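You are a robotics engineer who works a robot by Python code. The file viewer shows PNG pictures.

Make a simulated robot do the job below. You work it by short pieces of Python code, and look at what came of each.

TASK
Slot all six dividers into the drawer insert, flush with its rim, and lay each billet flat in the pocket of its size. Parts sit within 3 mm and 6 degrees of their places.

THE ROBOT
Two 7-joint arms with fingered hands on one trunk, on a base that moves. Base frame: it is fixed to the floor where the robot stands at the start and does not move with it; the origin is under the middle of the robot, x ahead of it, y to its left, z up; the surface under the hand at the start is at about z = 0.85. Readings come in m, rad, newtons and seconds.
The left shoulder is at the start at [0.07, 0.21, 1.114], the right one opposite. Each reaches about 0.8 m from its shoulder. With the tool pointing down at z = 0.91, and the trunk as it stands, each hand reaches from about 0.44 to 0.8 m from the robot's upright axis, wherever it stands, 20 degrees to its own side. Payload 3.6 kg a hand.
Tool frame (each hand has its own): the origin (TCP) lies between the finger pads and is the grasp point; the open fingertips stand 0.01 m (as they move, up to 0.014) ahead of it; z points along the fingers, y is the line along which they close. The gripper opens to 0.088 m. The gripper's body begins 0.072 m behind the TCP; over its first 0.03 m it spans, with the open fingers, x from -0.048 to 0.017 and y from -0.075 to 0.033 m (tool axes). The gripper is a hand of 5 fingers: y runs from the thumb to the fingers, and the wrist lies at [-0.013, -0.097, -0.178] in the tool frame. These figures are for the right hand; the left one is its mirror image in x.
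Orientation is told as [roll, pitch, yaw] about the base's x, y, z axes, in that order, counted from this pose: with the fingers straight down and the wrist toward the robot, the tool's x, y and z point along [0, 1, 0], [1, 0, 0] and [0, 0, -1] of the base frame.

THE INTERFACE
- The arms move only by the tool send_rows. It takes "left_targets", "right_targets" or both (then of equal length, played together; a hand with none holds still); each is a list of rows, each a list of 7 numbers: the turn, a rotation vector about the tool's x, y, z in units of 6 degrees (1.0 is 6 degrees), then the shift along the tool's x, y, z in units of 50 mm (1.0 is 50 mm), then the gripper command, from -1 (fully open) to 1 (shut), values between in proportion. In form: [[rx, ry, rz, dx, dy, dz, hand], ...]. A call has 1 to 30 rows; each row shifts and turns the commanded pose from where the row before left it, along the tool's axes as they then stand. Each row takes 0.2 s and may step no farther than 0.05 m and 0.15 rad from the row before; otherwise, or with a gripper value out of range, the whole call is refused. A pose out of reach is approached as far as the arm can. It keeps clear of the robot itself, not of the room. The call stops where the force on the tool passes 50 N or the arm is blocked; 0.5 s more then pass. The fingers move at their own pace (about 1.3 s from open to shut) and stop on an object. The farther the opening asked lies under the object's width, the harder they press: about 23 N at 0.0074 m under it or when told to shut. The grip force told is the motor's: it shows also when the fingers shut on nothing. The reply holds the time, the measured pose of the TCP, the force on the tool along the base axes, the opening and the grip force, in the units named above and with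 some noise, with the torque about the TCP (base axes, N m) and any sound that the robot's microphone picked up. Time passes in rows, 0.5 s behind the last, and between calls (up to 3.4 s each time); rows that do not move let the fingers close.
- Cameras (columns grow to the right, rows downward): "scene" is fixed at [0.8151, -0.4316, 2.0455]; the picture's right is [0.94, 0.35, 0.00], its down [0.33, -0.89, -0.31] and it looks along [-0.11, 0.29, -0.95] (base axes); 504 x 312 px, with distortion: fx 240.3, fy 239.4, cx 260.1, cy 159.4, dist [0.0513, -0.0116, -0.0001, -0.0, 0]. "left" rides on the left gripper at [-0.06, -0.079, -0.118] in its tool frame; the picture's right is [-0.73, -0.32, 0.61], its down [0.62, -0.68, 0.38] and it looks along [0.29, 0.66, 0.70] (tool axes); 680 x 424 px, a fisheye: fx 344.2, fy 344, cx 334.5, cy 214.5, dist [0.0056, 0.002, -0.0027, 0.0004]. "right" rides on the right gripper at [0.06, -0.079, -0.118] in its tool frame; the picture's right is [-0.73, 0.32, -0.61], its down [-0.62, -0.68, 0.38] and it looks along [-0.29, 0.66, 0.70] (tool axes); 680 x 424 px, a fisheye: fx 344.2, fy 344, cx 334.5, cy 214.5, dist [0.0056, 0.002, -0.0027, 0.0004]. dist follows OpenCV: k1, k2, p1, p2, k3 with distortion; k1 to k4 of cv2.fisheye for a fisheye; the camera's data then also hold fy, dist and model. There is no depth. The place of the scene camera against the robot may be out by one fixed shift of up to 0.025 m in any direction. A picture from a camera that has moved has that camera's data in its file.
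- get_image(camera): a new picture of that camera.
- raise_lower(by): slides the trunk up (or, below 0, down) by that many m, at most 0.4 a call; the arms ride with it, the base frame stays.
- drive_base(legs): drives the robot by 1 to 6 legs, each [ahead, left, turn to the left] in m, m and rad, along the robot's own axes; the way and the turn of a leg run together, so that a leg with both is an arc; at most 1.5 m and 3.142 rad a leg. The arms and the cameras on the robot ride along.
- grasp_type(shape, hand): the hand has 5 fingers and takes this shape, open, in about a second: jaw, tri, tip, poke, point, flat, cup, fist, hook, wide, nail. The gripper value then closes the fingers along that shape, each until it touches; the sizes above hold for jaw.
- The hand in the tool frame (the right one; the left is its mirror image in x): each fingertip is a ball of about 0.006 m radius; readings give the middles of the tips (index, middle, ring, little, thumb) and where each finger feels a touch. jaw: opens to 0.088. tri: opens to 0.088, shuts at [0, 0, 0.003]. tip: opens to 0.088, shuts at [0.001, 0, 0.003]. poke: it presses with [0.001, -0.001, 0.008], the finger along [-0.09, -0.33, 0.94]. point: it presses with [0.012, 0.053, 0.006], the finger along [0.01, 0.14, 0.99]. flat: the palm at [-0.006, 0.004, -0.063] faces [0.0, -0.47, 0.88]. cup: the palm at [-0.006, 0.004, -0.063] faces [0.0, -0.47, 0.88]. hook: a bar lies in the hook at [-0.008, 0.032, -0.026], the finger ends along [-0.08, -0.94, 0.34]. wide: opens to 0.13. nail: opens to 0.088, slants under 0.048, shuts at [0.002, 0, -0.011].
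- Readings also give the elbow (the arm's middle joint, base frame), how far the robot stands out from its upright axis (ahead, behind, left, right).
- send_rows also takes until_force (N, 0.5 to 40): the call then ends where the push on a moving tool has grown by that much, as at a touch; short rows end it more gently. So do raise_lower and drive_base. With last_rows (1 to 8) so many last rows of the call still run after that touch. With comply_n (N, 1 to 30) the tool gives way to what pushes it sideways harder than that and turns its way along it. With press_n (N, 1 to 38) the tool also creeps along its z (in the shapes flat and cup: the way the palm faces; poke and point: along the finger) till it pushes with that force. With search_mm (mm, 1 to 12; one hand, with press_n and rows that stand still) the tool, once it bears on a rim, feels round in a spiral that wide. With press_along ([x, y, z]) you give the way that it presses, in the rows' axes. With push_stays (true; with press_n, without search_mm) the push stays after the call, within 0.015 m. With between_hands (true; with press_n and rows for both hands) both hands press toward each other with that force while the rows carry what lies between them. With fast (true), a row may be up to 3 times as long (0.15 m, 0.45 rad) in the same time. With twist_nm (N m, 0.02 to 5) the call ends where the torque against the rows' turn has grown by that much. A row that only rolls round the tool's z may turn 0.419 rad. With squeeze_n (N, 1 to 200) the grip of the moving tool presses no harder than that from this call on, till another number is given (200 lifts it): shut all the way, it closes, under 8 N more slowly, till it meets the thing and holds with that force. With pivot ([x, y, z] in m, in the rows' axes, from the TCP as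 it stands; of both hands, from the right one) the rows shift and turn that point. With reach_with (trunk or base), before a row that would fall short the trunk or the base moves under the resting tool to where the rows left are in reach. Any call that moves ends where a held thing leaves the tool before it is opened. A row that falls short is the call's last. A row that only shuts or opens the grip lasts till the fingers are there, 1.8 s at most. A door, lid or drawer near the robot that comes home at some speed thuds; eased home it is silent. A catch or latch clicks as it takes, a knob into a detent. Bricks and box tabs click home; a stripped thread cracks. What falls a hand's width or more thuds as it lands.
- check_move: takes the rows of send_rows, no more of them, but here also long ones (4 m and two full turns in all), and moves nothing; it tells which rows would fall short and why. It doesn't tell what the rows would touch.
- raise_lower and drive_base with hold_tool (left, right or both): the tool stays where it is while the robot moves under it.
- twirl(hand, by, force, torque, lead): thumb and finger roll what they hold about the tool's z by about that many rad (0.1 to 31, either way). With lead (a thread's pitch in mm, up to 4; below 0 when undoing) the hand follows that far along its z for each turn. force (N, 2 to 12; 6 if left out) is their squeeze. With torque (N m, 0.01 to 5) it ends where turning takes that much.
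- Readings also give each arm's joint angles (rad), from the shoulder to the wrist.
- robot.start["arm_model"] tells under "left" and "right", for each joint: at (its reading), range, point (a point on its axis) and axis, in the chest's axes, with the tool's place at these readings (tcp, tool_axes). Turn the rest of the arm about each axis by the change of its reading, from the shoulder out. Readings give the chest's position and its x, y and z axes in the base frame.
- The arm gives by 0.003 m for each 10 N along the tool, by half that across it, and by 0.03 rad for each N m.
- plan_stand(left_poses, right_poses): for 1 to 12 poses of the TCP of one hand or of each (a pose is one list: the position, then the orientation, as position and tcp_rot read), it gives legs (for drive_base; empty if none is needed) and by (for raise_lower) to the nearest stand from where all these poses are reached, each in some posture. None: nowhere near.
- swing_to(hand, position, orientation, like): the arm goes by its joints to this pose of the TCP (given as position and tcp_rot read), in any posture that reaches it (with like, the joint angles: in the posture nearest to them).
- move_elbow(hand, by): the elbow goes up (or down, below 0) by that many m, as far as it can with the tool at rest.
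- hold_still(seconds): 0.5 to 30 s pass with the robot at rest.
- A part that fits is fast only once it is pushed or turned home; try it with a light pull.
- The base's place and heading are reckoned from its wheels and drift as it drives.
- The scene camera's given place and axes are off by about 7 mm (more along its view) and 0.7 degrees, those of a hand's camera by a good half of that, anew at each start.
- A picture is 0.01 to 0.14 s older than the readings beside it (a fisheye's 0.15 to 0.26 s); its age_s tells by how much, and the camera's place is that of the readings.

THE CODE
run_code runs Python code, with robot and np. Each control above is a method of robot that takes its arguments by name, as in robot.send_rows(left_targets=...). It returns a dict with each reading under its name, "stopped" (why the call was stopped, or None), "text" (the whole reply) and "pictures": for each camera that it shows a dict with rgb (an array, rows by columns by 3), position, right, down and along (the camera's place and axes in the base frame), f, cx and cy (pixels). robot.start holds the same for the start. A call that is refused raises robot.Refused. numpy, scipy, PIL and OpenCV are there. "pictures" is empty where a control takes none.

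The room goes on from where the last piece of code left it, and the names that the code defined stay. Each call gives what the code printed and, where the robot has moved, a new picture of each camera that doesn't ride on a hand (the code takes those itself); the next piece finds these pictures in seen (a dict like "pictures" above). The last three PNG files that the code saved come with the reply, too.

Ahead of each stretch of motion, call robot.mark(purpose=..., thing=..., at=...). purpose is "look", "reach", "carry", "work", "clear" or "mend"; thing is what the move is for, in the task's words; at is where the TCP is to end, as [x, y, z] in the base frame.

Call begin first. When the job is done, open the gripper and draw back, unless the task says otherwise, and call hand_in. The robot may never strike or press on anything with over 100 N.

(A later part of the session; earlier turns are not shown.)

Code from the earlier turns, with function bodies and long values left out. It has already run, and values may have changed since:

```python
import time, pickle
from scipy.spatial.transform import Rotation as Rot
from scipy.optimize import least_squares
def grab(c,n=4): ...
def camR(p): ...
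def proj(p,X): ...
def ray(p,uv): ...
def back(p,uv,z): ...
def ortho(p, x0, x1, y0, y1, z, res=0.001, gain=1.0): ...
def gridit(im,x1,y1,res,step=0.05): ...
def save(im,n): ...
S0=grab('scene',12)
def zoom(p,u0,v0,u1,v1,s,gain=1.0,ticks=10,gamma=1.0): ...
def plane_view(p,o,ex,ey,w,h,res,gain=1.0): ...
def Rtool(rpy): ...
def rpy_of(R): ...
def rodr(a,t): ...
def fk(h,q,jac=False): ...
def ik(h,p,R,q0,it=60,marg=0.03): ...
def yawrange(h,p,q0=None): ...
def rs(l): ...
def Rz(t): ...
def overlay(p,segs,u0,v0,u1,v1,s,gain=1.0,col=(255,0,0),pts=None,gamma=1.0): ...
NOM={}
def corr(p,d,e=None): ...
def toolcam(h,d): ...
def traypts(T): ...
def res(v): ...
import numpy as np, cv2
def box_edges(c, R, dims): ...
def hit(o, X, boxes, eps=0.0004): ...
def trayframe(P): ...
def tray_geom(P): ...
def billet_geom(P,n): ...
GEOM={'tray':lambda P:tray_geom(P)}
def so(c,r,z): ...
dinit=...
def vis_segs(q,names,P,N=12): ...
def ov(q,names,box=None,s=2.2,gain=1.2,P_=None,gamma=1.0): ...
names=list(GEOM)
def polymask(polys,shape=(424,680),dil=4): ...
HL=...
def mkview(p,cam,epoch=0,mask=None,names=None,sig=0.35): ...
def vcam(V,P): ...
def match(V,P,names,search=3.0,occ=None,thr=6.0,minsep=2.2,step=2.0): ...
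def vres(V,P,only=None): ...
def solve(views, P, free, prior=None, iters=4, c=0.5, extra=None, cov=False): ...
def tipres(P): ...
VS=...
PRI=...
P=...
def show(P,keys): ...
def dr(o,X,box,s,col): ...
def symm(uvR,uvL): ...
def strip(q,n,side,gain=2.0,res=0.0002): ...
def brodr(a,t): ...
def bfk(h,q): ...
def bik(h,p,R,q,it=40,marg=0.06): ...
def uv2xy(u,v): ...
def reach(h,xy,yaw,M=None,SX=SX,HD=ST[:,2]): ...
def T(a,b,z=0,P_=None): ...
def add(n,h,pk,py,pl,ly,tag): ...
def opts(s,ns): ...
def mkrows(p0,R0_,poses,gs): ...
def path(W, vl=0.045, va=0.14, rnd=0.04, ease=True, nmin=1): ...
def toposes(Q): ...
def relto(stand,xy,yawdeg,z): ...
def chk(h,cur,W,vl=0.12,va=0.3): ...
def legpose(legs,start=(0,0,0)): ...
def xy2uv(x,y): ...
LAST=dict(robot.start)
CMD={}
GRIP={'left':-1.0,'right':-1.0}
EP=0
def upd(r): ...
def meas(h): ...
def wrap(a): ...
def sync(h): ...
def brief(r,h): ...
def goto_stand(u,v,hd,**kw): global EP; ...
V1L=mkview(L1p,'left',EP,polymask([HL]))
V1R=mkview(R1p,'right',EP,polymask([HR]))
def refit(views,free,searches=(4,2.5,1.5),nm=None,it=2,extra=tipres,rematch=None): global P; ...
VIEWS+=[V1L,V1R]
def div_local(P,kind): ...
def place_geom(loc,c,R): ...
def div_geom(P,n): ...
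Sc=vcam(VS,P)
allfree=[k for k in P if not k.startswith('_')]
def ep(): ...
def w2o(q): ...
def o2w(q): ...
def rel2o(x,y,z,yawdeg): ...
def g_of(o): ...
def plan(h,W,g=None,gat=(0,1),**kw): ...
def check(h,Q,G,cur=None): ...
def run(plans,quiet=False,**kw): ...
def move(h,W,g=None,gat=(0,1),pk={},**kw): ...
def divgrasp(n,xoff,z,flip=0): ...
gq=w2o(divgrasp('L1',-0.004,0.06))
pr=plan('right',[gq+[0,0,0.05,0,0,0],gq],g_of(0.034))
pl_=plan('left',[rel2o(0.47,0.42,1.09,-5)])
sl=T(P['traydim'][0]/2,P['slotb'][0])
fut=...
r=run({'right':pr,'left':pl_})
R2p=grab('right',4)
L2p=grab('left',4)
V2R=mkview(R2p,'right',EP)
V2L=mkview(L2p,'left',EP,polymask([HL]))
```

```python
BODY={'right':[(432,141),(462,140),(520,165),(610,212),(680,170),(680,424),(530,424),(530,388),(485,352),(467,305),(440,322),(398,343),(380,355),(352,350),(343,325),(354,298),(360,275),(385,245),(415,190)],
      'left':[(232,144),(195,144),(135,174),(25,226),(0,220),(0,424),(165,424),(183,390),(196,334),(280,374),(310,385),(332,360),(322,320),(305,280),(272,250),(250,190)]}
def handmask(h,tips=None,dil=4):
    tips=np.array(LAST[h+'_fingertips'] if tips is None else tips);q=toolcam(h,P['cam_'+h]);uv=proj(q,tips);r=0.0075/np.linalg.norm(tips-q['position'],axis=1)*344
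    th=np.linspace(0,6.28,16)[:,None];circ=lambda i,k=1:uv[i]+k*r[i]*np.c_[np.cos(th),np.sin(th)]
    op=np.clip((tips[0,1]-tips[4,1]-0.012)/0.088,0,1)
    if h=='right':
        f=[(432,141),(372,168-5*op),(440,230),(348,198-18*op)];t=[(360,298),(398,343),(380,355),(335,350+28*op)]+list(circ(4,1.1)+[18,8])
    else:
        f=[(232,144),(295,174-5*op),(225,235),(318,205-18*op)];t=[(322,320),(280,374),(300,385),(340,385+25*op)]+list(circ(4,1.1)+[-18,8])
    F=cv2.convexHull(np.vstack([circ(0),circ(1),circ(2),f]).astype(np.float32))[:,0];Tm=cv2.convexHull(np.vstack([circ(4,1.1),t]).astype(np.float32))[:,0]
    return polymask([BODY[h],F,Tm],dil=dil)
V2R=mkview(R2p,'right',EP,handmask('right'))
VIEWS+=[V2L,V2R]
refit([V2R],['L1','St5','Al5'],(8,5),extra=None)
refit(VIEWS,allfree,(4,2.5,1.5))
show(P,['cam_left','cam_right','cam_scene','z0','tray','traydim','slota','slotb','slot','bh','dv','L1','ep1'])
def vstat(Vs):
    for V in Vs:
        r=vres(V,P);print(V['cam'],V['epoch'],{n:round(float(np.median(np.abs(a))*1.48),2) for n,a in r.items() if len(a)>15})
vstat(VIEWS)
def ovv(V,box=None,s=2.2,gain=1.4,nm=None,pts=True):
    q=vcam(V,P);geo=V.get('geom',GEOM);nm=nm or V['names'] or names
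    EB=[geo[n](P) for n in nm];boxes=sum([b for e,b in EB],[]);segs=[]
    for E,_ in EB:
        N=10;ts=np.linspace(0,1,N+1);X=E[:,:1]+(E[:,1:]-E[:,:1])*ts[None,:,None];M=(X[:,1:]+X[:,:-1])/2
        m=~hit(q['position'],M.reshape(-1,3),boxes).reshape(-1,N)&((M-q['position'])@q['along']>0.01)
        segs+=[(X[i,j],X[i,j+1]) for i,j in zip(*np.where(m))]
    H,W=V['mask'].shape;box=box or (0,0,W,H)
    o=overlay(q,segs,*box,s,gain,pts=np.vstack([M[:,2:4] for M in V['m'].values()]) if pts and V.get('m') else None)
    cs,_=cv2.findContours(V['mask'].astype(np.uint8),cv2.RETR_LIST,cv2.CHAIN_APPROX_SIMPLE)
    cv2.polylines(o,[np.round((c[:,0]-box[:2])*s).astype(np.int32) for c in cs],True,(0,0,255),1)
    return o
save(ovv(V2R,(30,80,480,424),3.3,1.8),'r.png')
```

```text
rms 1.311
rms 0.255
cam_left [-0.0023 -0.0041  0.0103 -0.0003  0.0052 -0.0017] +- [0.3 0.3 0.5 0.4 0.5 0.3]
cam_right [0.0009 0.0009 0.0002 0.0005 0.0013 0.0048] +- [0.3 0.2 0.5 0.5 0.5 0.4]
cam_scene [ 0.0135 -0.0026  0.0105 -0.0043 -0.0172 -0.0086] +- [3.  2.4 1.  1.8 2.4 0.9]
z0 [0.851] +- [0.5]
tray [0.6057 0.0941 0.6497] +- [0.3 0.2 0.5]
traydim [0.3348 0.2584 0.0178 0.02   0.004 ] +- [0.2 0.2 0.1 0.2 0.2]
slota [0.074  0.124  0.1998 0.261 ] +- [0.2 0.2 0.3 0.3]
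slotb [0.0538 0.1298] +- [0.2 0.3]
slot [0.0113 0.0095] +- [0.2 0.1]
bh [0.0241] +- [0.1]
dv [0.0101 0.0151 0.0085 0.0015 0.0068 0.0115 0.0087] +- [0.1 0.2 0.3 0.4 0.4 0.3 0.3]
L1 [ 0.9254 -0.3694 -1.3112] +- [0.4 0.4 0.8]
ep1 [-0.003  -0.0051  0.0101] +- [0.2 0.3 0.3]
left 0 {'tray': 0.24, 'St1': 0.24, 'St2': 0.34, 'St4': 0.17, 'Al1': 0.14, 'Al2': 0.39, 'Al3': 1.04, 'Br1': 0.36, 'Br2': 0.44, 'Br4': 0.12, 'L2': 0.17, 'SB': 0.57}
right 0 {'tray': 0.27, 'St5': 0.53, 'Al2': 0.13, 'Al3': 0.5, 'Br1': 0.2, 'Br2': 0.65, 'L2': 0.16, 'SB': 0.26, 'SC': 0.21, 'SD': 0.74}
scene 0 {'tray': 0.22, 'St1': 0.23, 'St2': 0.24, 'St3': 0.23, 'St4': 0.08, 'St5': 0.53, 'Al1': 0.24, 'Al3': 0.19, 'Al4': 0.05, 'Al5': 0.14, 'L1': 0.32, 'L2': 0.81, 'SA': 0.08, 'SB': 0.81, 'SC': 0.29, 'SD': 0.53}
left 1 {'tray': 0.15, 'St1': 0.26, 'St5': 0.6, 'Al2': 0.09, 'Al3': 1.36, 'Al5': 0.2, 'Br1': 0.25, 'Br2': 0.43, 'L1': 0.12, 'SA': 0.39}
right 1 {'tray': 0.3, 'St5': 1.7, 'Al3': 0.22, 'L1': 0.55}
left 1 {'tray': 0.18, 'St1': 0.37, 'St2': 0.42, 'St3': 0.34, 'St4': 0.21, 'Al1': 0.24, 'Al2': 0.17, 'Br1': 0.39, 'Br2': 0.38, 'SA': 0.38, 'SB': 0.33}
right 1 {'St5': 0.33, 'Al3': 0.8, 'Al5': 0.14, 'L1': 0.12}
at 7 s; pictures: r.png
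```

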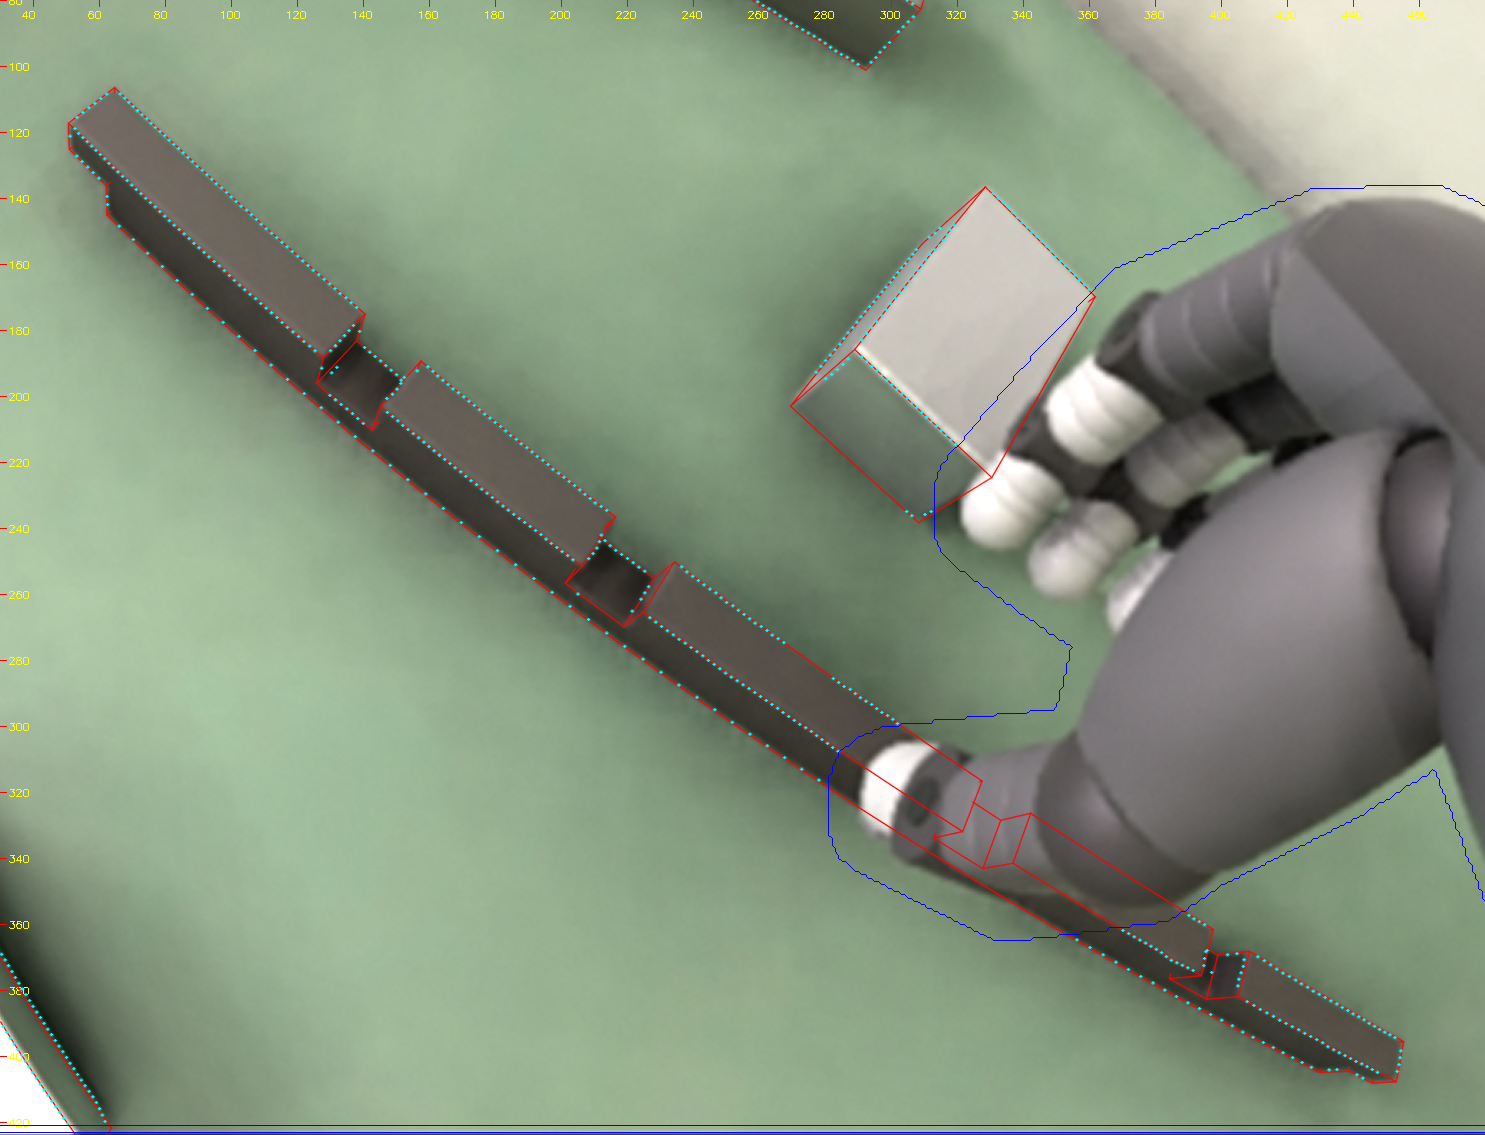

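```python
NV=[0]
def addvid(V,sp=0.0008,sr=0.0015):
    NV[0]+=1;V['id']='v_%d'%NV[0];P[V['id']]=np.zeros(6);PRI[V['id']]=(np.zeros(6),[sp]*3+[sr]*3);return V
for V in VIEWS:
    if V['cam']!='scene': addvid(V)
allfree=[k for k in P if not k.startswith('_')]
t=time.time();refit(VIEWS,allfree,(2.5,1.5,1.5));print(time.time()-t)
show(P,[k for k in allfree if k[:2] not in('St','Al','Br')])
vstat(VIEWS)
```

```text
rms 0.166
19.690953493118286
cam_left [-0.0029 -0.0024  0.0128  0.0031  0.0045  0.0015] +- [0.4 0.4 0.8 1.3 1.2 1.3]
cam_right [ 0.0005 -0.0003  0.0004 -0.006   0.0014  0.0048] +- [0.4 0.4 0.9 1.3 1.3 1.4]
cam_scene [ 0.0067 -0.0014  0.0101 -0.0038 -0.0109 -0.0053] +- [3.4 2.8 2.3 1.9 2.6 1.8]
z0 [0.8482] +- [1.2]
tray [0.6069 0.0955 0.6452] +- [0.9 0.7 1.8]
traydim [0.3358 0.2596 0.0179 0.0202 0.004 ] +- [0.8 0.6 0.1 0.2 0.2]
slota [0.0742 0.1243 0.2004 0.2616] +- [0.3 0.4 0.5 0.6]
slotb [0.0541 0.1304] +- [0.2 0.4]
slot [0.0114 0.0096] +- [0.2 0.1]
bh [0.024] +- [0.1]
dv [0.0101 0.0153 0.0086 0.0013 0.007  0.0116 0.0088] +- [0.1 0.2 0.3 0.4 0.4 0.2 0.3]
L1 [ 0.9257 -0.3709 -1.3142] +- [1.6 1.4 2.2]
L2 [ 0.7389 -0.4874  1.8456] +- [1.5 2.1 3. ]
SA [0.4903 0.3991 0.2824] +- [1.2 1.1 4.6]
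SB [ 0.4935 -0.0797 -1.3682] +- [0.8 1.  3. ]
SC [ 0.6588 -0.4802 -1.3017] +- [1.4 2.1 3.9]
SD [ 0.6171 -0.5851 -1.2628] +- [1.8 3.5 5.1]
bias_left [-0.0791] +- [25.7]
bias_right [-0.1265] +- [33.4]
bias_scene [-0.0092] +- [26.6]
ep1 [-0.0025 -0.0063  0.0097] +- [0.9 1.2 1.3]
v_1 [ 0.0004 -0.0008  0.0001 -0.001   0.0008  0.001 ] +- [0.6 0.6 0.6 1.1 1.  1.1]
v_2 [-0.0005 -0.0003 -0.0008  0.0014  0.0005  0.0006] +- [0.6 0.6 0.6 1.1 1.2 1.1]
v_3 [ 0.0005  0.0003 -0.0004  0.0006  0.0005 -0.0013] +- [0.5 0.5 0.5 1.  1.  0.9]
v_4 [ 0.0009 -0.0014 -0.0011 -0.0013  0.0009  0.0002] +- [0.6 0.5 0.5 1.1 1.2 1. ]
v_5 [ 0.0001 -0.0001  0.      0.0009 -0.0006  0.0001] +- [0.6 0.6 0.6 1.  1.  0.9]
v_6 [-0.0011  0.0007  0.0013  0.0001 -0.0014 -0.0003] +- [0.5 0.6 0.6 1.1 1.3 1.1]
left 0 {'tray': 0.2, 'St1': 0.2, 'St2': 0.21, 'St4': 0.09, 'Al1': 0.1, 'Al2': 0.17, 'Al3': 0.46, 'Br1': 0.3, 'Br2': 0.13, 'Br4': 0.13, 'L2': 0.18, 'SB': 0.98}
right 0 {'tray': 0.16, 'St5': 0.28, 'Al2': 0.13, 'Al3': 0.18, 'Br1': 0.2, 'Br2': 0.11, 'L2': 0.13, 'SB': 1.19, 'SC': 0.27, 'SD': 0.61}
scene 0 {'tray': 0.2, 'St1': 0.22, 'St2': 0.22, 'St3': 0.2, 'St4': 0.09, 'St5': 0.31, 'Al1': 0.23, 'Al3': 0.17, 'Al4': 0.05, 'Al5': 0.12, 'L1': 0.42, 'L2': 0.81, 'SA': 0.04, 'SB': 0.96, 'SC': 0.28, 'SD': 0.5}
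left 1 {'tray': 0.12, 'St1': 0.25, 'St5': 0.17, 'Al2': 0.1, 'Al3': 0.27, 'Al5': 0.2, 'Br1': 0.2, 'Br2': 0.47, 'L1': 0.08, 'SA': 0.29}
right 1 {'tray': 0.11, 'St5': 0.13, 'Al3': 0.17, 'Al5': 0.19, 'L1': 0.23}
left 1 {'tray': 0.13, 'St1': 0.4, 'St2': 0.28, 'St3': 0.29, 'St4': 0.06, 'Al1': 0.19, 'Al2': 0.12, 'Br1': 0.24, 'Br2': 0.2, 'SA': 0.27, 'SB': 0.27}
right 1 {'St5': 0.11, 'Al3': 0.87, 'Al5': 0.13, 'L1': 0.11}
at 7 s; pictures: none, as the robot has not moved
```

```python
def truetool(V):
    q=vcam(V,P);tc=toolcam(V['cam'],P['cam_'+V['cam']]);R=camR(q)@camR(tc).T;p=q['position']-R@tc['position']
    return np.r_[p,rpy_of(R)]
def offs(V):
    # true minus commanded pose, world frame
    d=truetool(V)-o2w(V['cmd']);d[3:]=wrap(d[3:]);return d
def near(h,q):
    q=np.array(q,float);q[5]=CMD[h][5]+wrap(q[5]-CMD[h][5]);return q
V2R['cmd']=CMD['right'].copy();d=offs(V2R);print((d*1000).round(1))
tg=near('right',w2o(divgrasp('L1',-0.004,0.0125)-d));print(tg,CMD['right'])
Q,G=plan('right',[tg+[0,0,0.025,0,0,0],tg],vl=0.02,rnd=0.01)
print(len(Q))
r=run({'right':(Q,G)})
print(r['text'])
```

```text
[ 0.1 -0.5 -1.3  0.2 -2.5 -2.4]
[ 0.9236 -0.3692  0.862  -0.0002  0.0025  0.2492] [ 0.9249 -0.3706  0.9033  0.      0.      0.2443]
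4
t=8.0 stop: None | pos [0.9225, -0.3708, 0.8631] rot [-0.005, 0.0, 0.246] F [0.0, -0.8, 0.8] M [-0.02, 0.02, 0.0] open 0.035 grip 0.0
    right joints allow a turn about the tool's z of : [1.396, -0.873]
    meas-cmd mm/mrad [-1.1 -1.6  1.1 -4.8 -2.5 -3.2]
clock: 8.0
left_position: [0.498, 0.127, 1.0896]
left_tcp_rot: [0.002, -0.002, 0.544]
left_force: [0.9, 0.5, 0.4]
left_wrist_torque: [-0.03, 0.03, 0.0]
left_opening: 0.0876
left_finger_force: 0.1
left_shape: jaw
left_fingertips: [[-0.0045, 0.0489, 0.0019], [0.0099, 0.0497, 0.0032], [0.0224, 0.0508, 0.0002], [0.036, 0.0479, -0.0168], [-0.0004, -0.0503, 0.0007]]
left_joint angles: [-0.052, 1.731, 0.429, 1.848, 1.665, -1.253, 0.274]
left_elbow: [0.1499, -0.0145, 1.1707]
right_position: [0.9225, -0.3708, 0.8631]
right_tcp_rot: [-0.005, 0.0, 0.246]
right_force: [0.0, -0.8, 0.8]
right_wrist_torque: [-0.02, 0.02, 0.0]
right_opening: 0.035
right_finger_force: 0.0
right_shape: jaw
right_fingertips: [[0.0047, 0.0237, 0.0029], [-0.0088, 0.0236, 0.0022], [-0.0228, 0.023, -0.0005], [-0.0359, 0.0254, -0.0113], [-0.0002, -0.0236, 0.0025]]
right_joint angles: [1.897, 0.881, -2.217, 2.07, 0.866, -1.185, 1.794]
right_elbow: [0.8505, -0.6729, 1.1643]
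right joints allow a turn about the tool's z of: [1.396, -0.873]
trunk travel left (down, up): [-0.65, 0.29]
robot x, y, heading: [0.3693, -0.4876, 0.633]
stands out: [0.564, 0.267, 0.577, 0.507]
chest position: [0.3731, -0.4848, 1.1136]
chest axes: [[0.8084, 0.5887, -0.0023], [-0.5887, 0.8084, -0.0006], [0.0015, 0.0018, 1.0]]
at 8 s; pictures: scene
```

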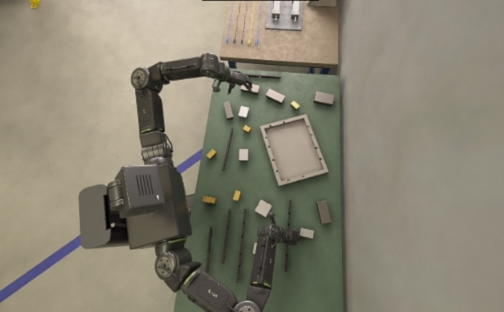

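```python
def view(h,n=3,nm=None,sp=0.0008,sr=0.0015):
    V=mkview(grab(h,n),h,EP,handmask(h),nm);V['cmd']=CMD[h].copy();V['tips']=LAST[h+'_fingertips'];V['meas']=meas(h);return addvid(V,sp,sr)
V3=view('right',3,['L1','St5','Al5'])
refit([V3],[V3['id']],(4,2,1.5),extra=None);print(P[V3['id']],(offs(V3)*1000).round(1))
VIEWS.append(V3)
tt=truetool(V3);print('divider in tool',Rtool(tt[3:]).T@(np.r_[P['L1'][:2],P['z0'][0]]-tt[:3]))
def grip(h,g,**kw): return run({h:(CMD[h][None].copy(),np.array([g]))},**kw)
r=grip('right',1.0);print(r['right_fingertips'])
V4=view('right',3,['L1','St5','Al5'])
save(ovv(V4,(30,20,540,424),3,1.8),'r.png')
```

```text
rms 0.192
[ 0.0002 -0.0006 -0.      0.0018 -0.0005  0.0002] [-0.  -1.6  1.  -1.8 -3.3  0.5]
divider in tool [-0.003   0.0003  0.0148]
t=9.9 stop: None | pos [0.9225, -0.3708, 0.8631] rot [-0.005, 0.0, 0.246] F [0.2, -0.5, 0.2] M [-0.04, 0.02, 0.03] open 0.0043 grip 23.3
    left_mean force : [0.09, -0.06, -0.12]
    right_mean force : [0.06, 0.2, 0.31]
    right_touch : [[0.0049, 0.0027, 0.0033], [-0.0093, 0.0018, 0.0025], [-0.0234, 0.003, -0.0004], None, [0.0001, -0.0069, 0.0018]]
    right joints allow a turn about the tool's z of : [1.396, -0.873]
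    meas-cmd mm/mrad [-1.1 -1.6  1.1 -4.8 -2.5 -3.2]
[[0.005, 0.0065, 0.0018], [-0.0105, 0.0062, 0.0026], [-0.0233, 0.0072, 0.0002], [-0.0355, 0.0037, -0.0096], [-0.0004, -0.0112, 0.0014]]
at 10 s; pictures: scene, r.png
```

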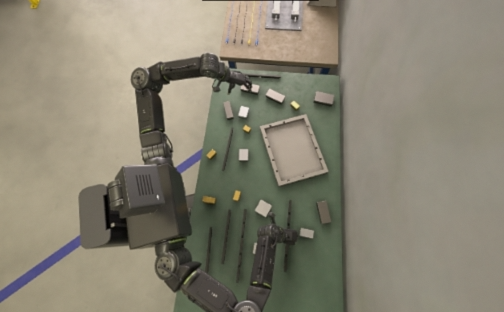

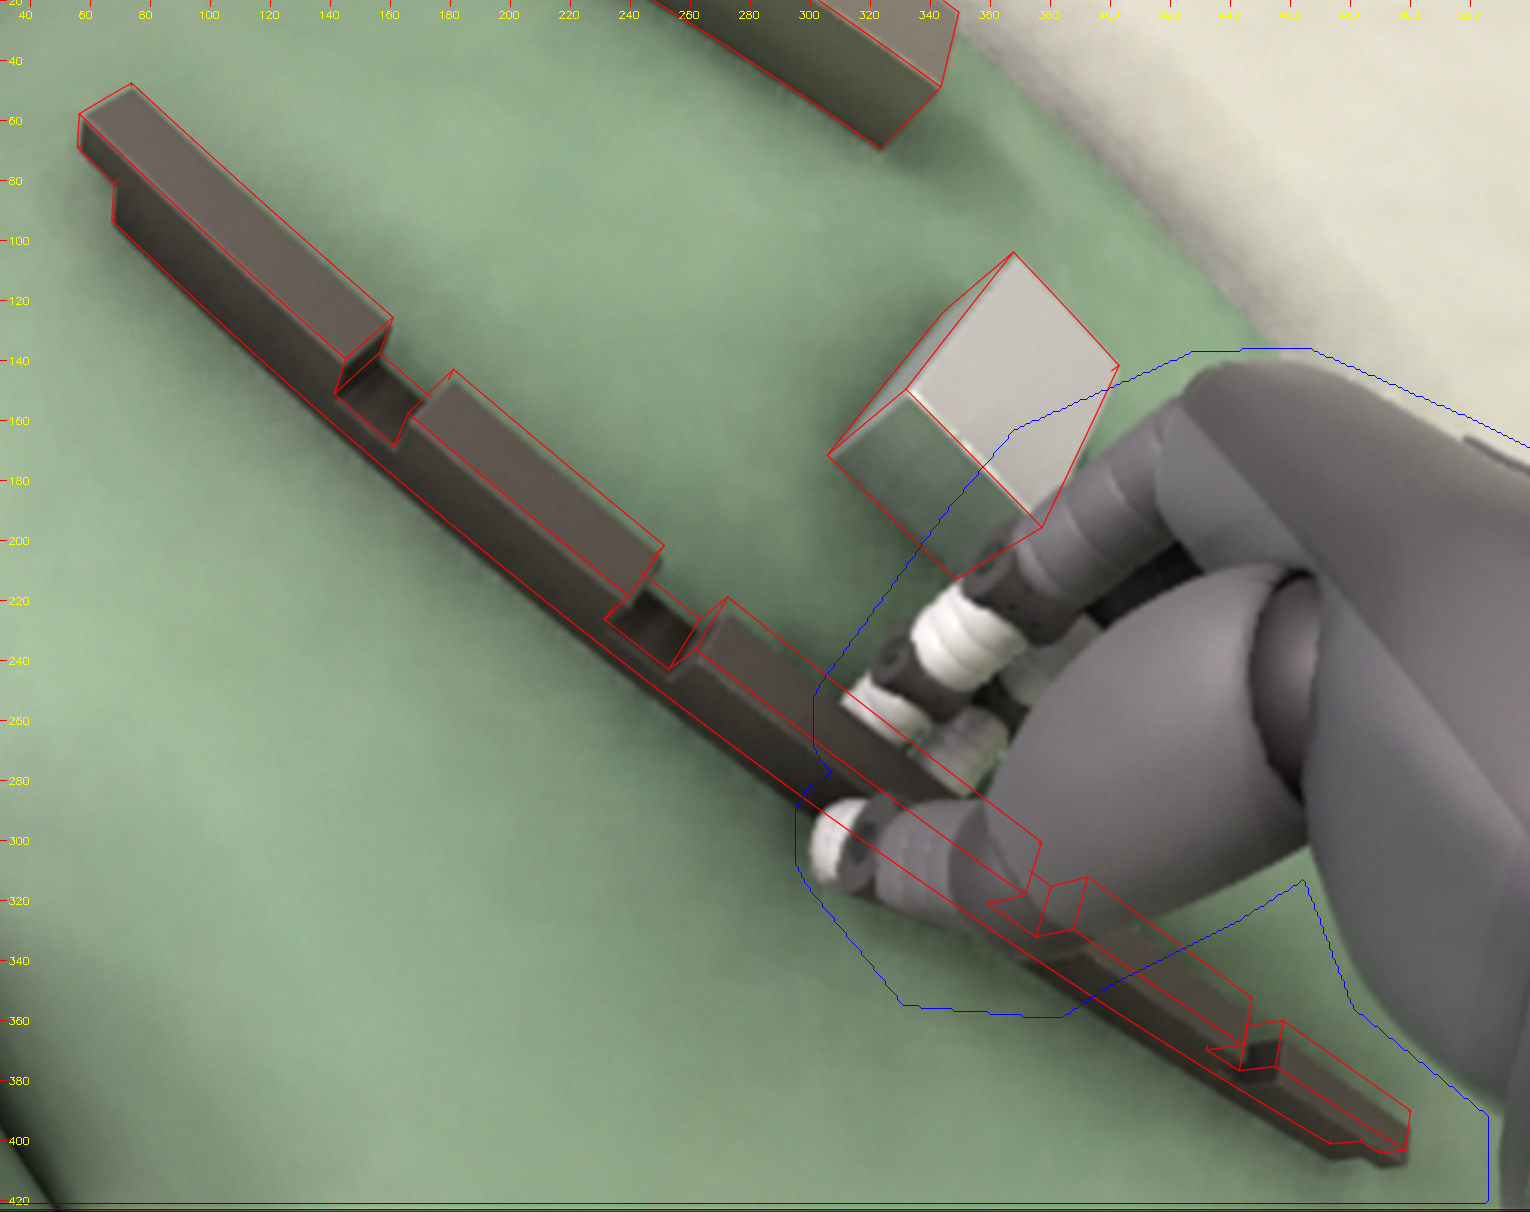

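```python
HELD={}
def held_local(P,n):
    if n[0] in 'LS' and n[1]!='t': return div_local(P,n[0])
    d=np.array([P[n][3],P[n][4],P['bh'][0]]);return box_edges(np.zeros(3),np.eye(3),d),[(np.zeros(3),d)]
def hold_R(H,v): return Rot.from_rotvec(v[3:]).as_matrix()@H['Rn']
def set_held(h,n,V,c,Rw):
    tt=truetool(V);Rt=Rtool(tt[3:]);Rr=Rt.T@Rw
    k=int(np.round(np.arctan2(Rr[1,0],Rr[0,0])/(np.pi/2)));Rn=Rz(k*np.pi/2)@np.diag([1,-1,-1.])
    HELD[h]=dict(n=n,Rn=Rn,v=np.r_[Rt.T@(c-tt[:3]),Rot.from_matrix(Rr@Rn.T).as_rotvec()])
def attach(V,h=None):
    h=h or V['cam'];H=dict(HELD[h]);key='h'+V['id'];P[key]=H['v'].copy();PRI[key]=(H['v'].copy(),[.004]*3+[.05]*3);V['hold']=key;V['H']=H
    def g(P,V=V,H=H,key=key):
        q=vcam(V,P);tc=toolcam(V['cam'],P['cam_'+V['cam']]);R=camR(q)@camR(tc).T;p=q['position']-R@tc['position']
        return place_geom(held_local(P,H['n']),p+R@P[key][:3],R@hold_R(H,P[key]))
    V['geom']=dict(GEOM);V['geom']['held']=g;V['names']=[n for n in V['names'] if n!=H['n']]+['held']
def fit_held(V,searches=(8,5,3,2,1.5),upd_=True):
    global P
    for s in searches:
        match(V,P,['held'],s);P=solve([V],P,[V['hold']],PRI,2,c=max(0.4,s/4))
    if upd_: HELD[V['cam']]['v']=P[V['hold']].copy()
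    print('held mm/mrad',(P[V['hold']]*1000).round(1),'sd',(P['_sd'][V['hold']]*1000).round(1),'rms',round(P['_rms'],2))
set_held('right','L1',V3,np.r_[P['L1'][:2],P['z0'][0]],Rz(P['L1'][2]));print(HELD)
attach(V4);fit_held(V4)
save(ovv(V4,(30,20,540,424),3,1.8,nm=['held']),'r.png')
```

```text
{'right': {'n': 'L1', 'Rn': array([[-1., -0.,  0.],
       [-0.,  1.,  0.],
       [ 0.,  0., -1.]]), 'v': array([-0.003 ,  0.0003,  0.0148,  0.0008,  0.002 ,  0.0029])}}
held mm/mrad [-3.3 -1.6 14.3 17.6  1.1 14.9] sd [0.1 0.1 0.2 5.  1.3 0.9] rms 0.15
at 10 s; pictures: r.png
```

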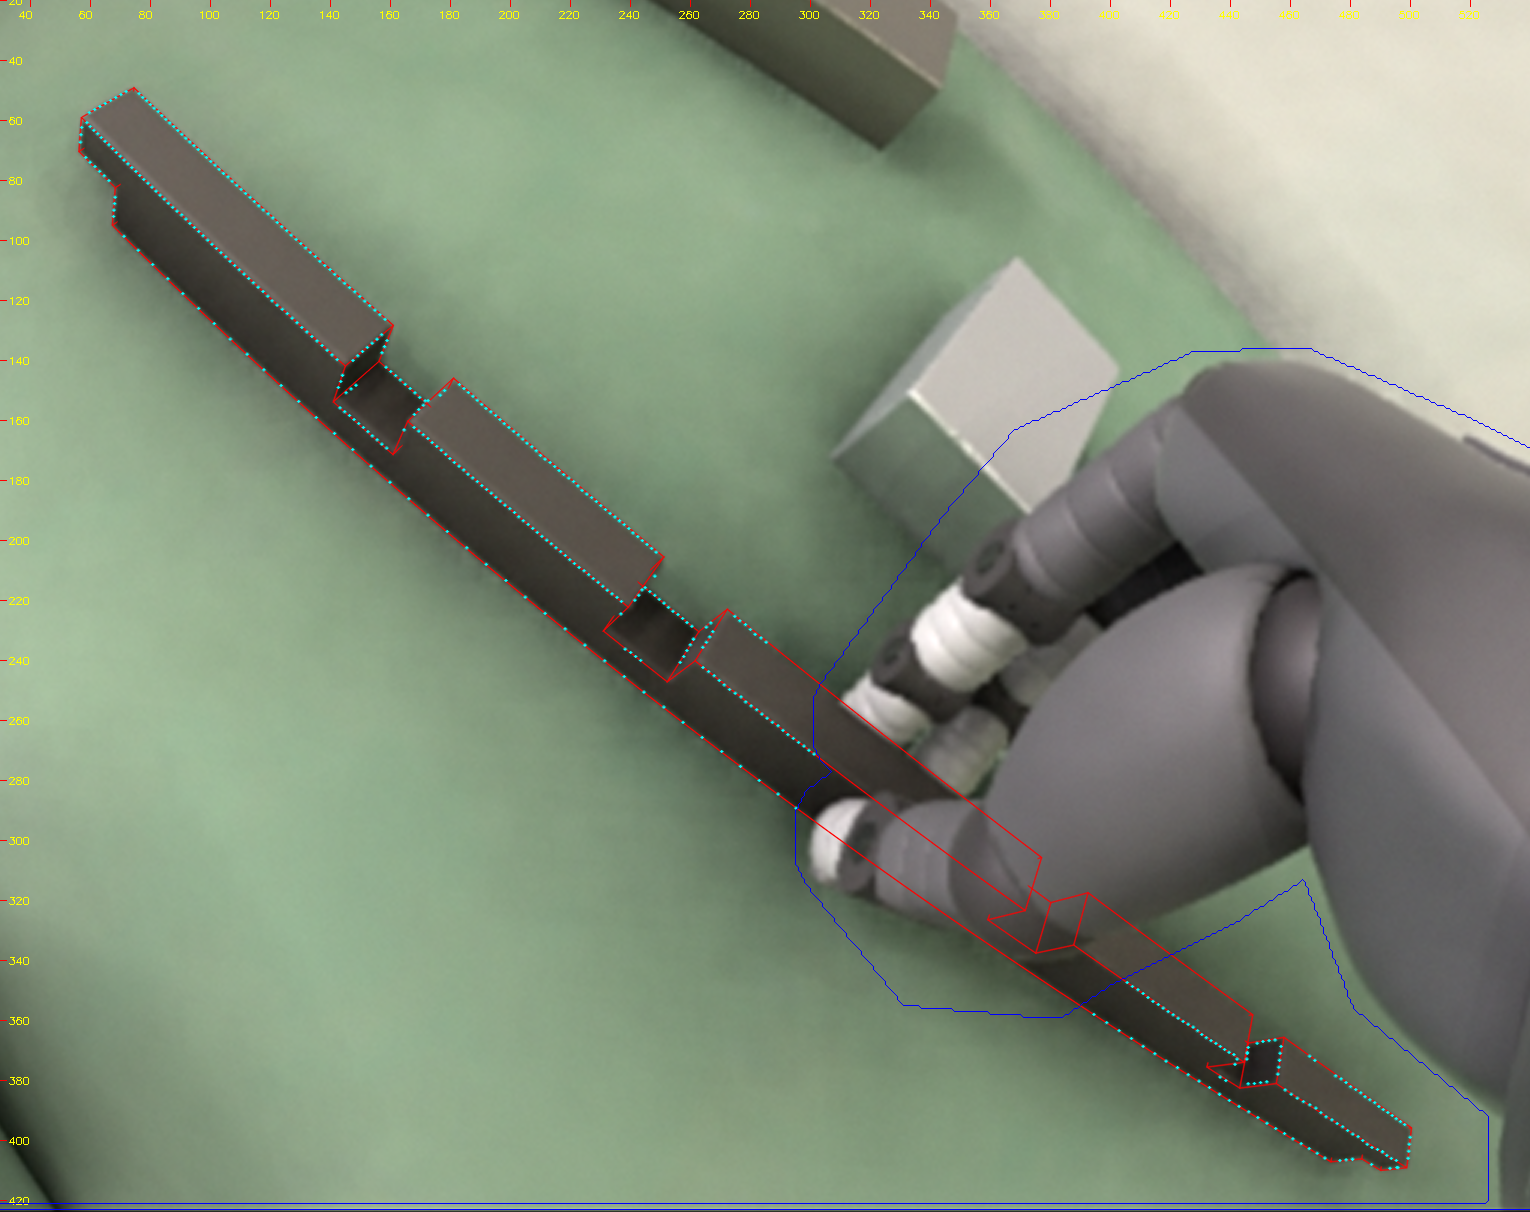

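```python
def tool_for(h,c,Rw,roll=True):
    H=HELD[h];v=H['v'].copy()
    if not roll: v[3]=0
    Rt=Rw@hold_R(H,v).T;return np.r_[c-Rt@v[:3],rpy_of(Rt)]
def seat(kind,i):
    o,R=trayframe(P);La,Lb,w,hr,fl=P['traydim'];z=hr-P['dv'][1]
    if kind=='L': return o+R@[La/2,P['slotb'][i],z],R
    return o+R@[P['slota'][i],Lb/2,z],R@Rz(np.pi/2)
c,Rw=seat('L',0);tg=near('right',w2o(tool_for('right',c+[0,0,0.026],Rw,False)))
up=lambda q,dz:np.array(q)+[0,0,dz,0,0,0]
Wp=[up(CMD['right'],0.065),up(tg,0.035),tg]
pr=plan('right',Wp,rnd=0.035,vl=0.04);print(check('right',*pr),len(pr[0]))
robot.mark(purpose='carry',thing='long divider',at=[float(x) for x in tg[:3]-[0,0,0.026]])
r=run({'right':pr})
V5=view('right',3,['tray']);attach(V5)
refit([V5],[V5['id'],V5['hold']],(6,4,2,1.5),extra=None);print((P[V5['id']]*1000).round(1),(P[V5['hold']]*1000).round(1),(offs(V5)*1000).round(1))
save(ovv(V5,(0,0,560,424),2.8,1.4),'r.png')
```

```text
every row is in reach 14
t=13.7 stop: None | pos [0.7524, -0.0025, 0.8928] rot [0.001, -0.001, 0.652] F [0.1, 0.2, -0.6] M [-0.02, -0.03, 0.0] open 0.0021 grip 23.6
    right_touch : [[0.0059, 0.0041, 0.0021], [-0.0084, 0.0027, 0.003], [-0.0223, 0.0015, -0.0006], None, [-0.0001, -0.0063, 0.002]]
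    right joints allow a turn about the tool's z of : [0.349, -1.396]
    meas-cmd mm/mrad [-0.4  1.  -0.5  2.1 -1.   1.7]
rms 0.226
[-1.1 -1.5  1.9 -0.4  1.2  0.5] [  -2.8    1.5   13.7 -171.1    8.6    3.3] [-0.7  0.3 -1.2 -0.8 -4.2  0.1]
at 14 s; pictures: scene, r.png
```

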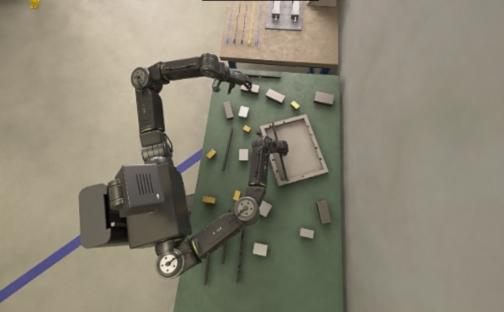

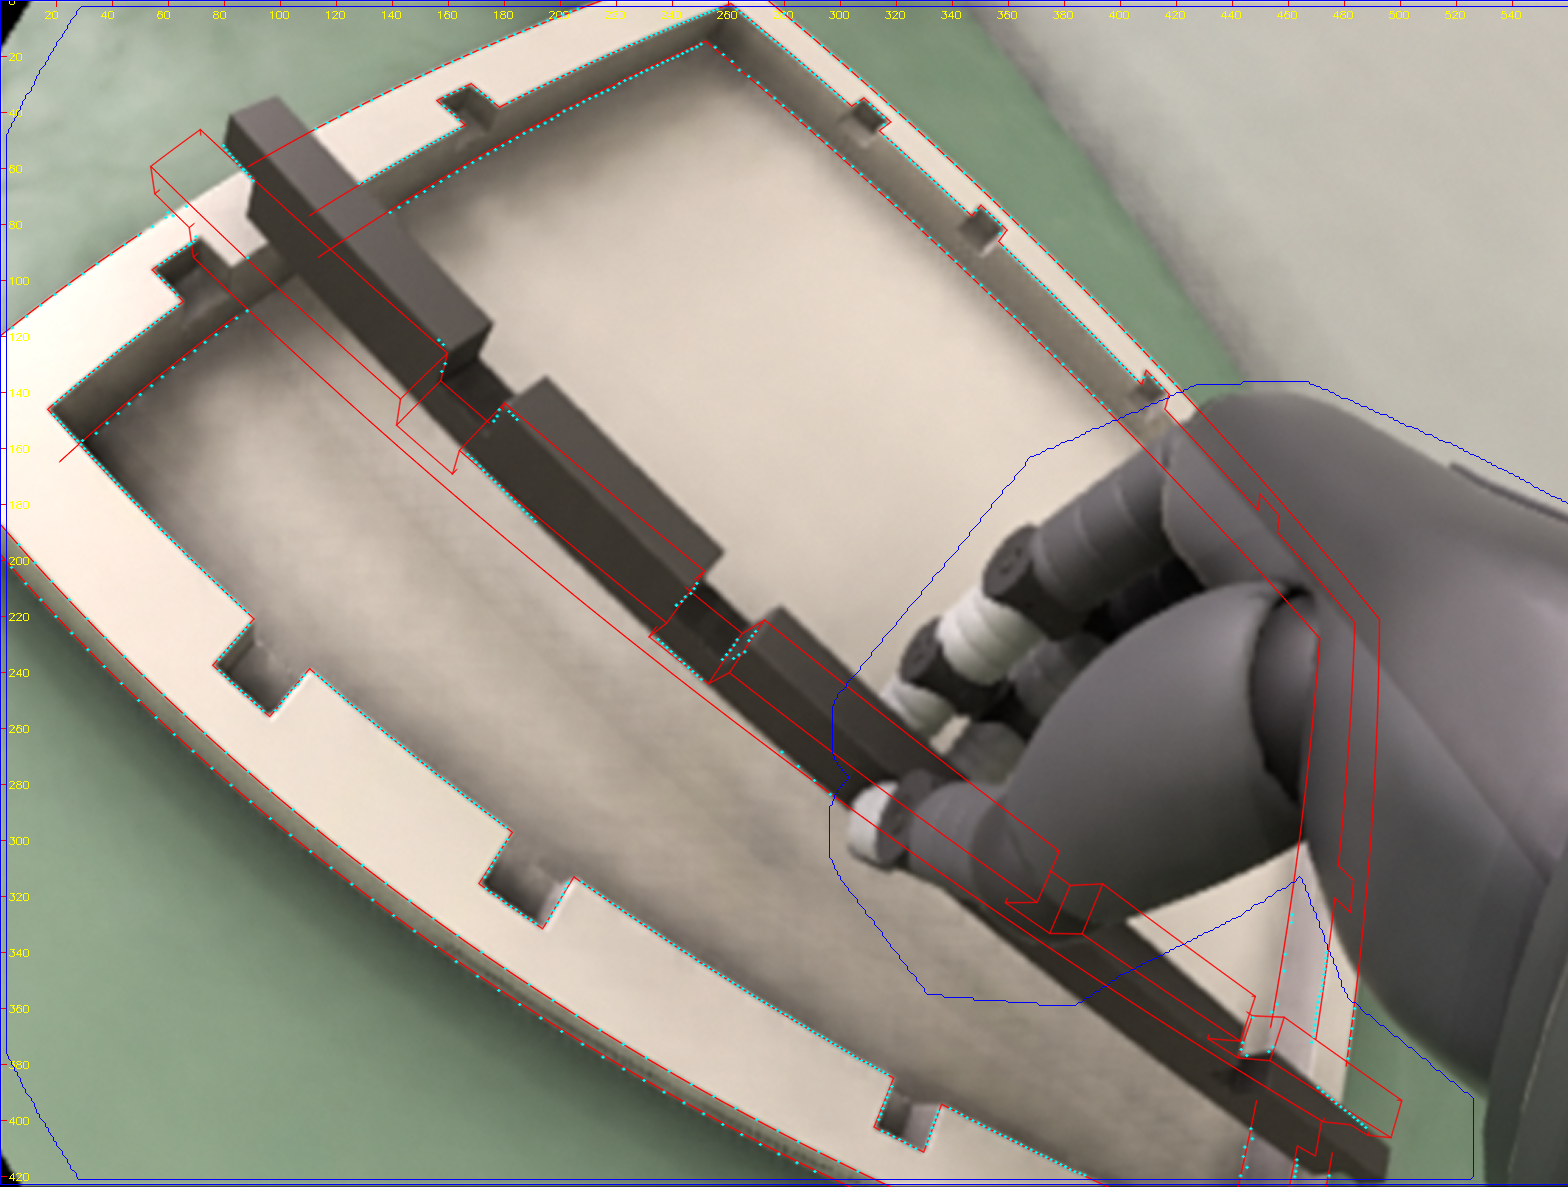

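```python
def held_pts(V,loc,uvs,sr=0.3):
    tc=toolcam(V['cam'],P['cam_'+V['cam']]);H=V['H'];v0=H['v']
    f=lambda v:np.r_[(proj(tc,np.array(loc)@hold_R(H,v).T+v[:3])-uvs).ravel(),(v-v0)/([.01]*3+[sr]*3)]
    s=least_squares(f,v0,x_scale=0.001);P[V['hold']]=s.x.copy();PRI[V['hold']]=(s.x.copy(),[.004]*3+[.1]*3);print((s.x*1000).round(1),s.fun.round(1))
t_,H_,e_,c_,he_,nw_,nd_=P['dv'];La,Lb,w_=P['traydim'][:3];xe=La/2-w_+e_;xb=La/2-w_-c_;ns=P['slota']-La/2
loc=[(-xe,-t_/2,H_),(-xe,t_/2,H_),(-xb,-t_/2,0),(ns[0]-nw_/2,t_/2,H_),(ns[0]+nw_/2,t_/2,H_),(ns[1]-nw_/2,t_/2,H_),(ns[1]+nw_/2,t_/2,H_),(xe,t_/2,H_),(ns[3]+nw_/2,t_/2,H_)]
uvs=np.array([(231,114),(275,96),(247,215),(492,324),(546,376),(723,551),(780,606),(1389,1149),(1270,1049)])/2.8
held_pts(V5,loc,uvs)
refit([V5],[V5['id'],V5['hold']],(4,2,1.5),extra=None);print((P[V5['id']]*1000).round(1),(P[V5['hold']]*1000).round(1),P['_sd'][V5['hold']]*1000,(offs(V5)*1000).round(1))
print(LAST['right_fingertips'])
save(ovv(V5,(0,0,560,424),2.8,1.6),'r.png')
```

```text
[-2.9 -0.3 14.2 39.5 16.9 92.9] [-0.9  0.4  0.8 -0.3 -0.5  0.6  1.  -0.1 -0.2 -0.4  0.4  0.2 -0.5 -0.8 -0.7 -0.1  0.5  0.6  0.   0.1 -0.   0.1  0.1  0.3]
rms 0.279
[-1.1 -1.5  1.9 -0.4  1.2  0.4] [-2.8 -0.2 13.8 49.5 14.2 92.6] [0.0972 0.092  0.1149 4.8424 1.1343 0.8625] [-0.7  0.3 -1.2 -0.8 -4.2  0.1]
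[[0.0062, 0.0061, 0.0032], [-0.0105, 0.0062, 0.0026], [-0.0236, 0.0064, -0.001], [-0.0359, 0.0018, -0.0112], [-0.0007, -0.0096, 0.0021]]
at 14 s; pictures: r.png
```

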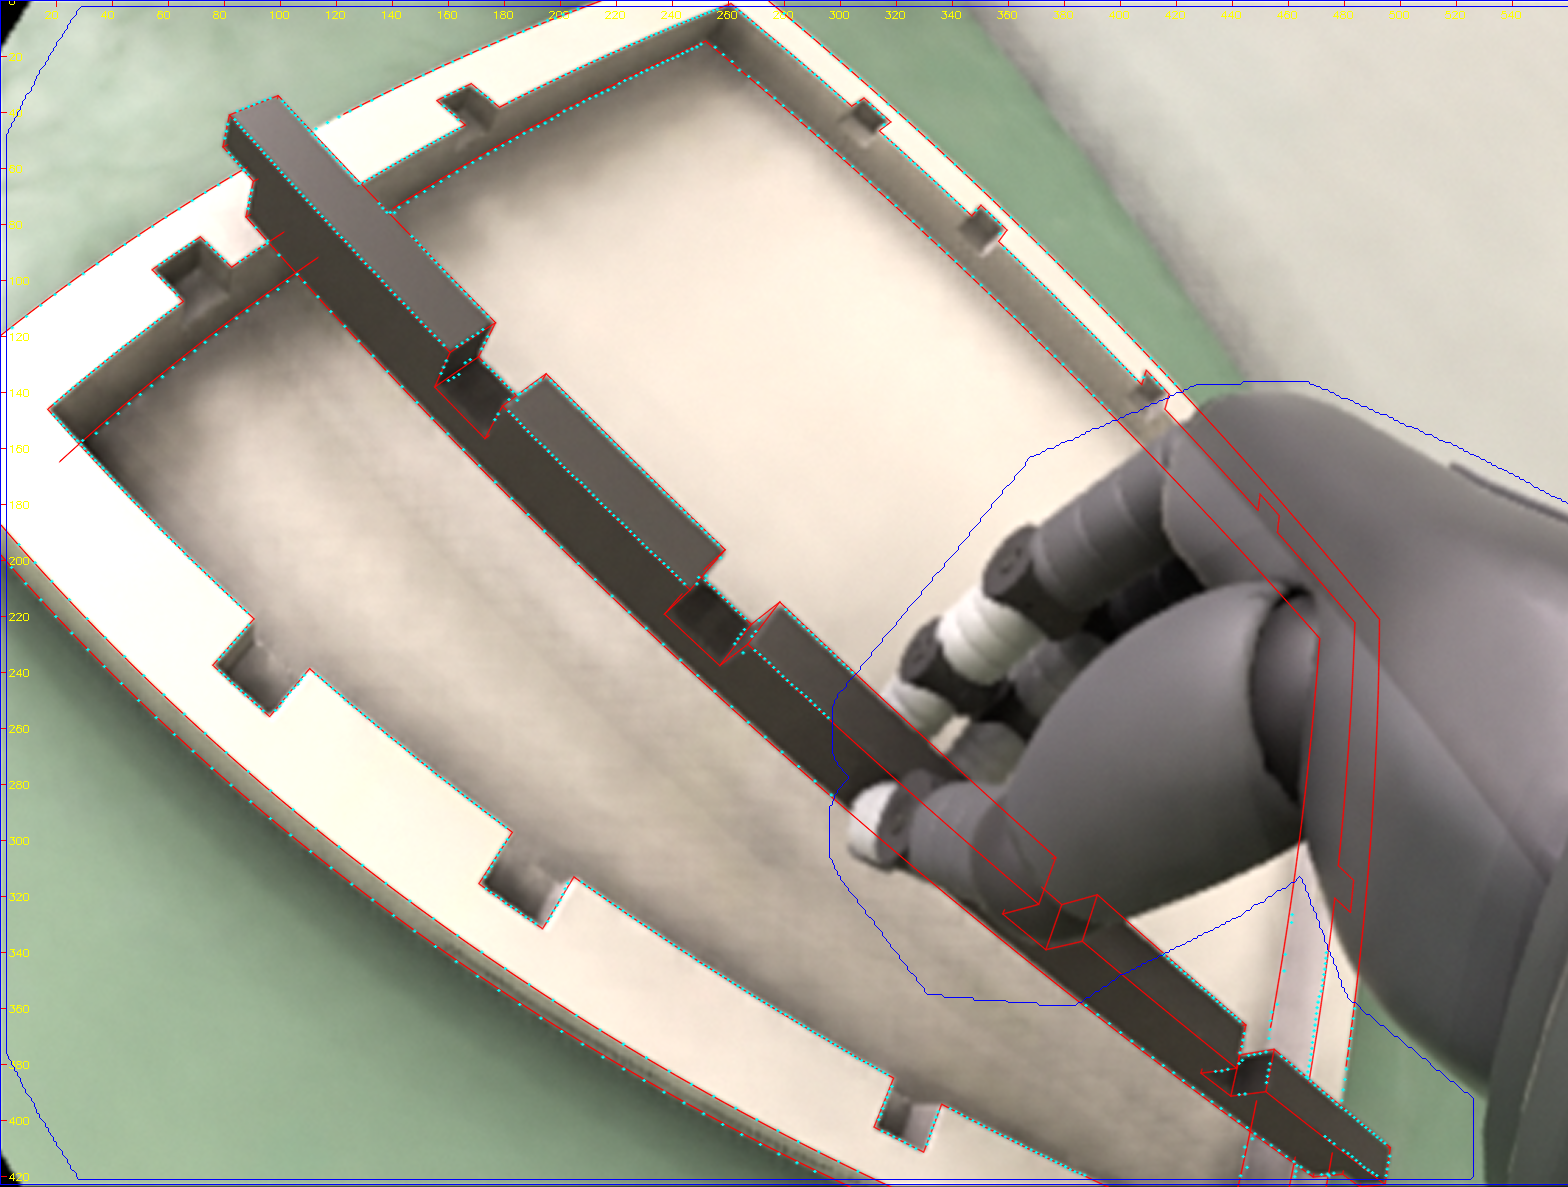

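```python
V4['names']=['held','St5','Al5']
# L1 on the table is only seen in the views before the grasp
for V in VIEWS:
    if V['names'] is None: V['names']=list(names)
VIEWS+=[V4,V5]
PRI['dv']=(P['dv'].copy(),0.002)
allfree=[k for k in P if not k.startswith('_')]
t=time.time();refit(VIEWS,allfree,(2,1.5),it=2);print(time.time()-t)
show(P,['cam_left','cam_right','z0','tray','traydim','slota','slotb','slot','bh','dv','ep1','bias_right',V5['hold'],V5['id']])
vstat([V3,V4,V5])
def held_world(V):
    tt=truetool(V);Rt=Rtool(tt[3:]);v=P[V['hold']];return tt[:3]+Rt@v[:3],Rt@hold_R(V['H'],v)
def relerr(V,c,Rw,half=0.155,zt=0.011):
    cw,Rh=held_world(V);d=Rw.T@(cw-c);rv=Rot.from_matrix(Rw.T@Rh).as_rotvec()
    ends=[Rw.T@(cw+Rh@[s*half,0,zt]-c)-[s*half,0,zt] for s in(-1,1)]
    print('rel mm',(d*1000).round(2),'rot mrad',(rv*1000).round(1),'ends',(np.array(ends)*1000).round(2).tolist());return d,rv
c,Rw=seat('L',0);relerr(V5,c,Rw)
```

```text
rms 0.161
18.816100358963013
cam_left [-0.0028 -0.0026  0.0123  0.0026  0.0043  0.001 ] +- [0.4 0.4 0.7 1.2 1.1 1.2]
cam_right [ 0.0005 -0.0003  0.0004 -0.0051  0.0014  0.0048] +- [0.4 0.4 0.8 1.1 1.1 1.2]
z0 [0.8486] +- [0.9]
tray [0.6067 0.0953 0.6459] +- [0.8 0.7 1.6]
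traydim [0.3355 0.2592 0.0178 0.0202 0.0041] +- [0.6 0.5 0.1 0.1 0.2]
slota [0.0742 0.1243 0.2004 0.2615] +- [0.2 0.2 0.4 0.5]
slotb [0.0541 0.1303] +- [0.1 0.3]
slot [0.0115 0.0096] +- [0.1 0. ]
bh [0.0241] +- [0.1]
dv [0.01   0.0153 0.0084 0.0015 0.0071 0.0116 0.0085] +- [0.  0.1 0.2 0.2 0.1 0.1 0.1]
ep1 [-0.0024 -0.0055  0.0096] +- [0.8 1.1 1.2]
bias_right [-0.1574] +- [25.4]
hv_9 [-0.0027 -0.0003  0.0135  0.056   0.0155  0.0911] +- [0.5 0.6 0.8 6.  1.4 1.7]
v_9 [-0.0006 -0.0008  0.0013 -0.0007  0.0003 -0.0001] +- [0.5 0.4 0.4 0.8 1.  0.8]
right 1 {'L1': 0.12, 'St5': 0.09, 'Al5': 0.16}
right 1 {'held': 0.13, 'St5': 0.11, 'Al5': 0.14}
right 1 {'tray': 0.15, 'held': 0.19}
rel mm [-1.09  0.83 25.46] rot mrad [-52.8  13.5 -76.6] ends [[-0.45, 13.32, 27.22], [-1.39, -10.5, 23.67]]
at 14 s; pictures: none, as the robot has not moved
```

```python
def cmd_for(V,c,Rw,roll=True):
    h=V['cam'];HELD[h]['v']=P[V['hold']].copy()
    tgt=tool_for(h,c,Rw,roll);tt=truetool(V);cm=o2w(V['cmd'])
    Rc=Rtool(tgt[3:])@Rtool(tt[3:]).T@Rtool(cm[3:])
    return near(h,w2o(np.r_[cm[:3]+tgt[:3]-tt[:3],rpy_of(Rc)]))
def look_held(h,nm=['tray'],searches=(5,3,2,1.5),n=3):
    V=view(h,n,list(nm),0.003,0.006);attach(V)
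    refit([V],[V['id'],V['hold']],searches,extra=None)
    print('held',(P[V['hold']]*1000).round(1),'true-cmd',(offs(V)*1000).round(1));return V
tg=cmd_for(V5,c+[0,0,0.018],Rw);pr=plan('right',[tg],vl=0.004,va=0.03);print(check('right',*pr),len(pr[0]))
r=run({'right':pr})
V6=look_held('right');relerr(V6,c,Rw)
save(ovv(V6,(0,0,560,424),2.8,1.6,pts=False),'r.png')
```

```text
every row is in reach 5
t=15.4 stop: None | pos [0.752, -0.0062, 0.8866] rot [-0.02, -0.047, 0.726] F [-0.3, -0.3, -0.3] M [0.01, -0.03, -0.01] open 0.0027 grip 22.9
    right_touch : [[0.0055, 0.002, 0.0027], [-0.0065, 0.0023, 0.0031], [-0.023, 0.0022, 0.0006], None, [-0.0007, -0.008, 0.002]]
    right joints allow a turn about the tool's z of : [0.349, -1.396]
    meas-cmd mm/mrad [ 0.  -0.9  0.8 -2.7  5.  -1.4]
rms 0.181
held [ -2.4  -1.8  13.5 106.8  26.8  90.8] true-cmd [ 0.2 -1.6 -0.7 -5.4  3.5 -0.4]
rel mm [ 1.48 -1.2  18.05] rot mrad [-57.4   3.8  -1.2] ends [[1.53, -0.37, 18.62], [1.52, -0.77, 17.45]]
at 15 s; pictures: scene, r.png
```

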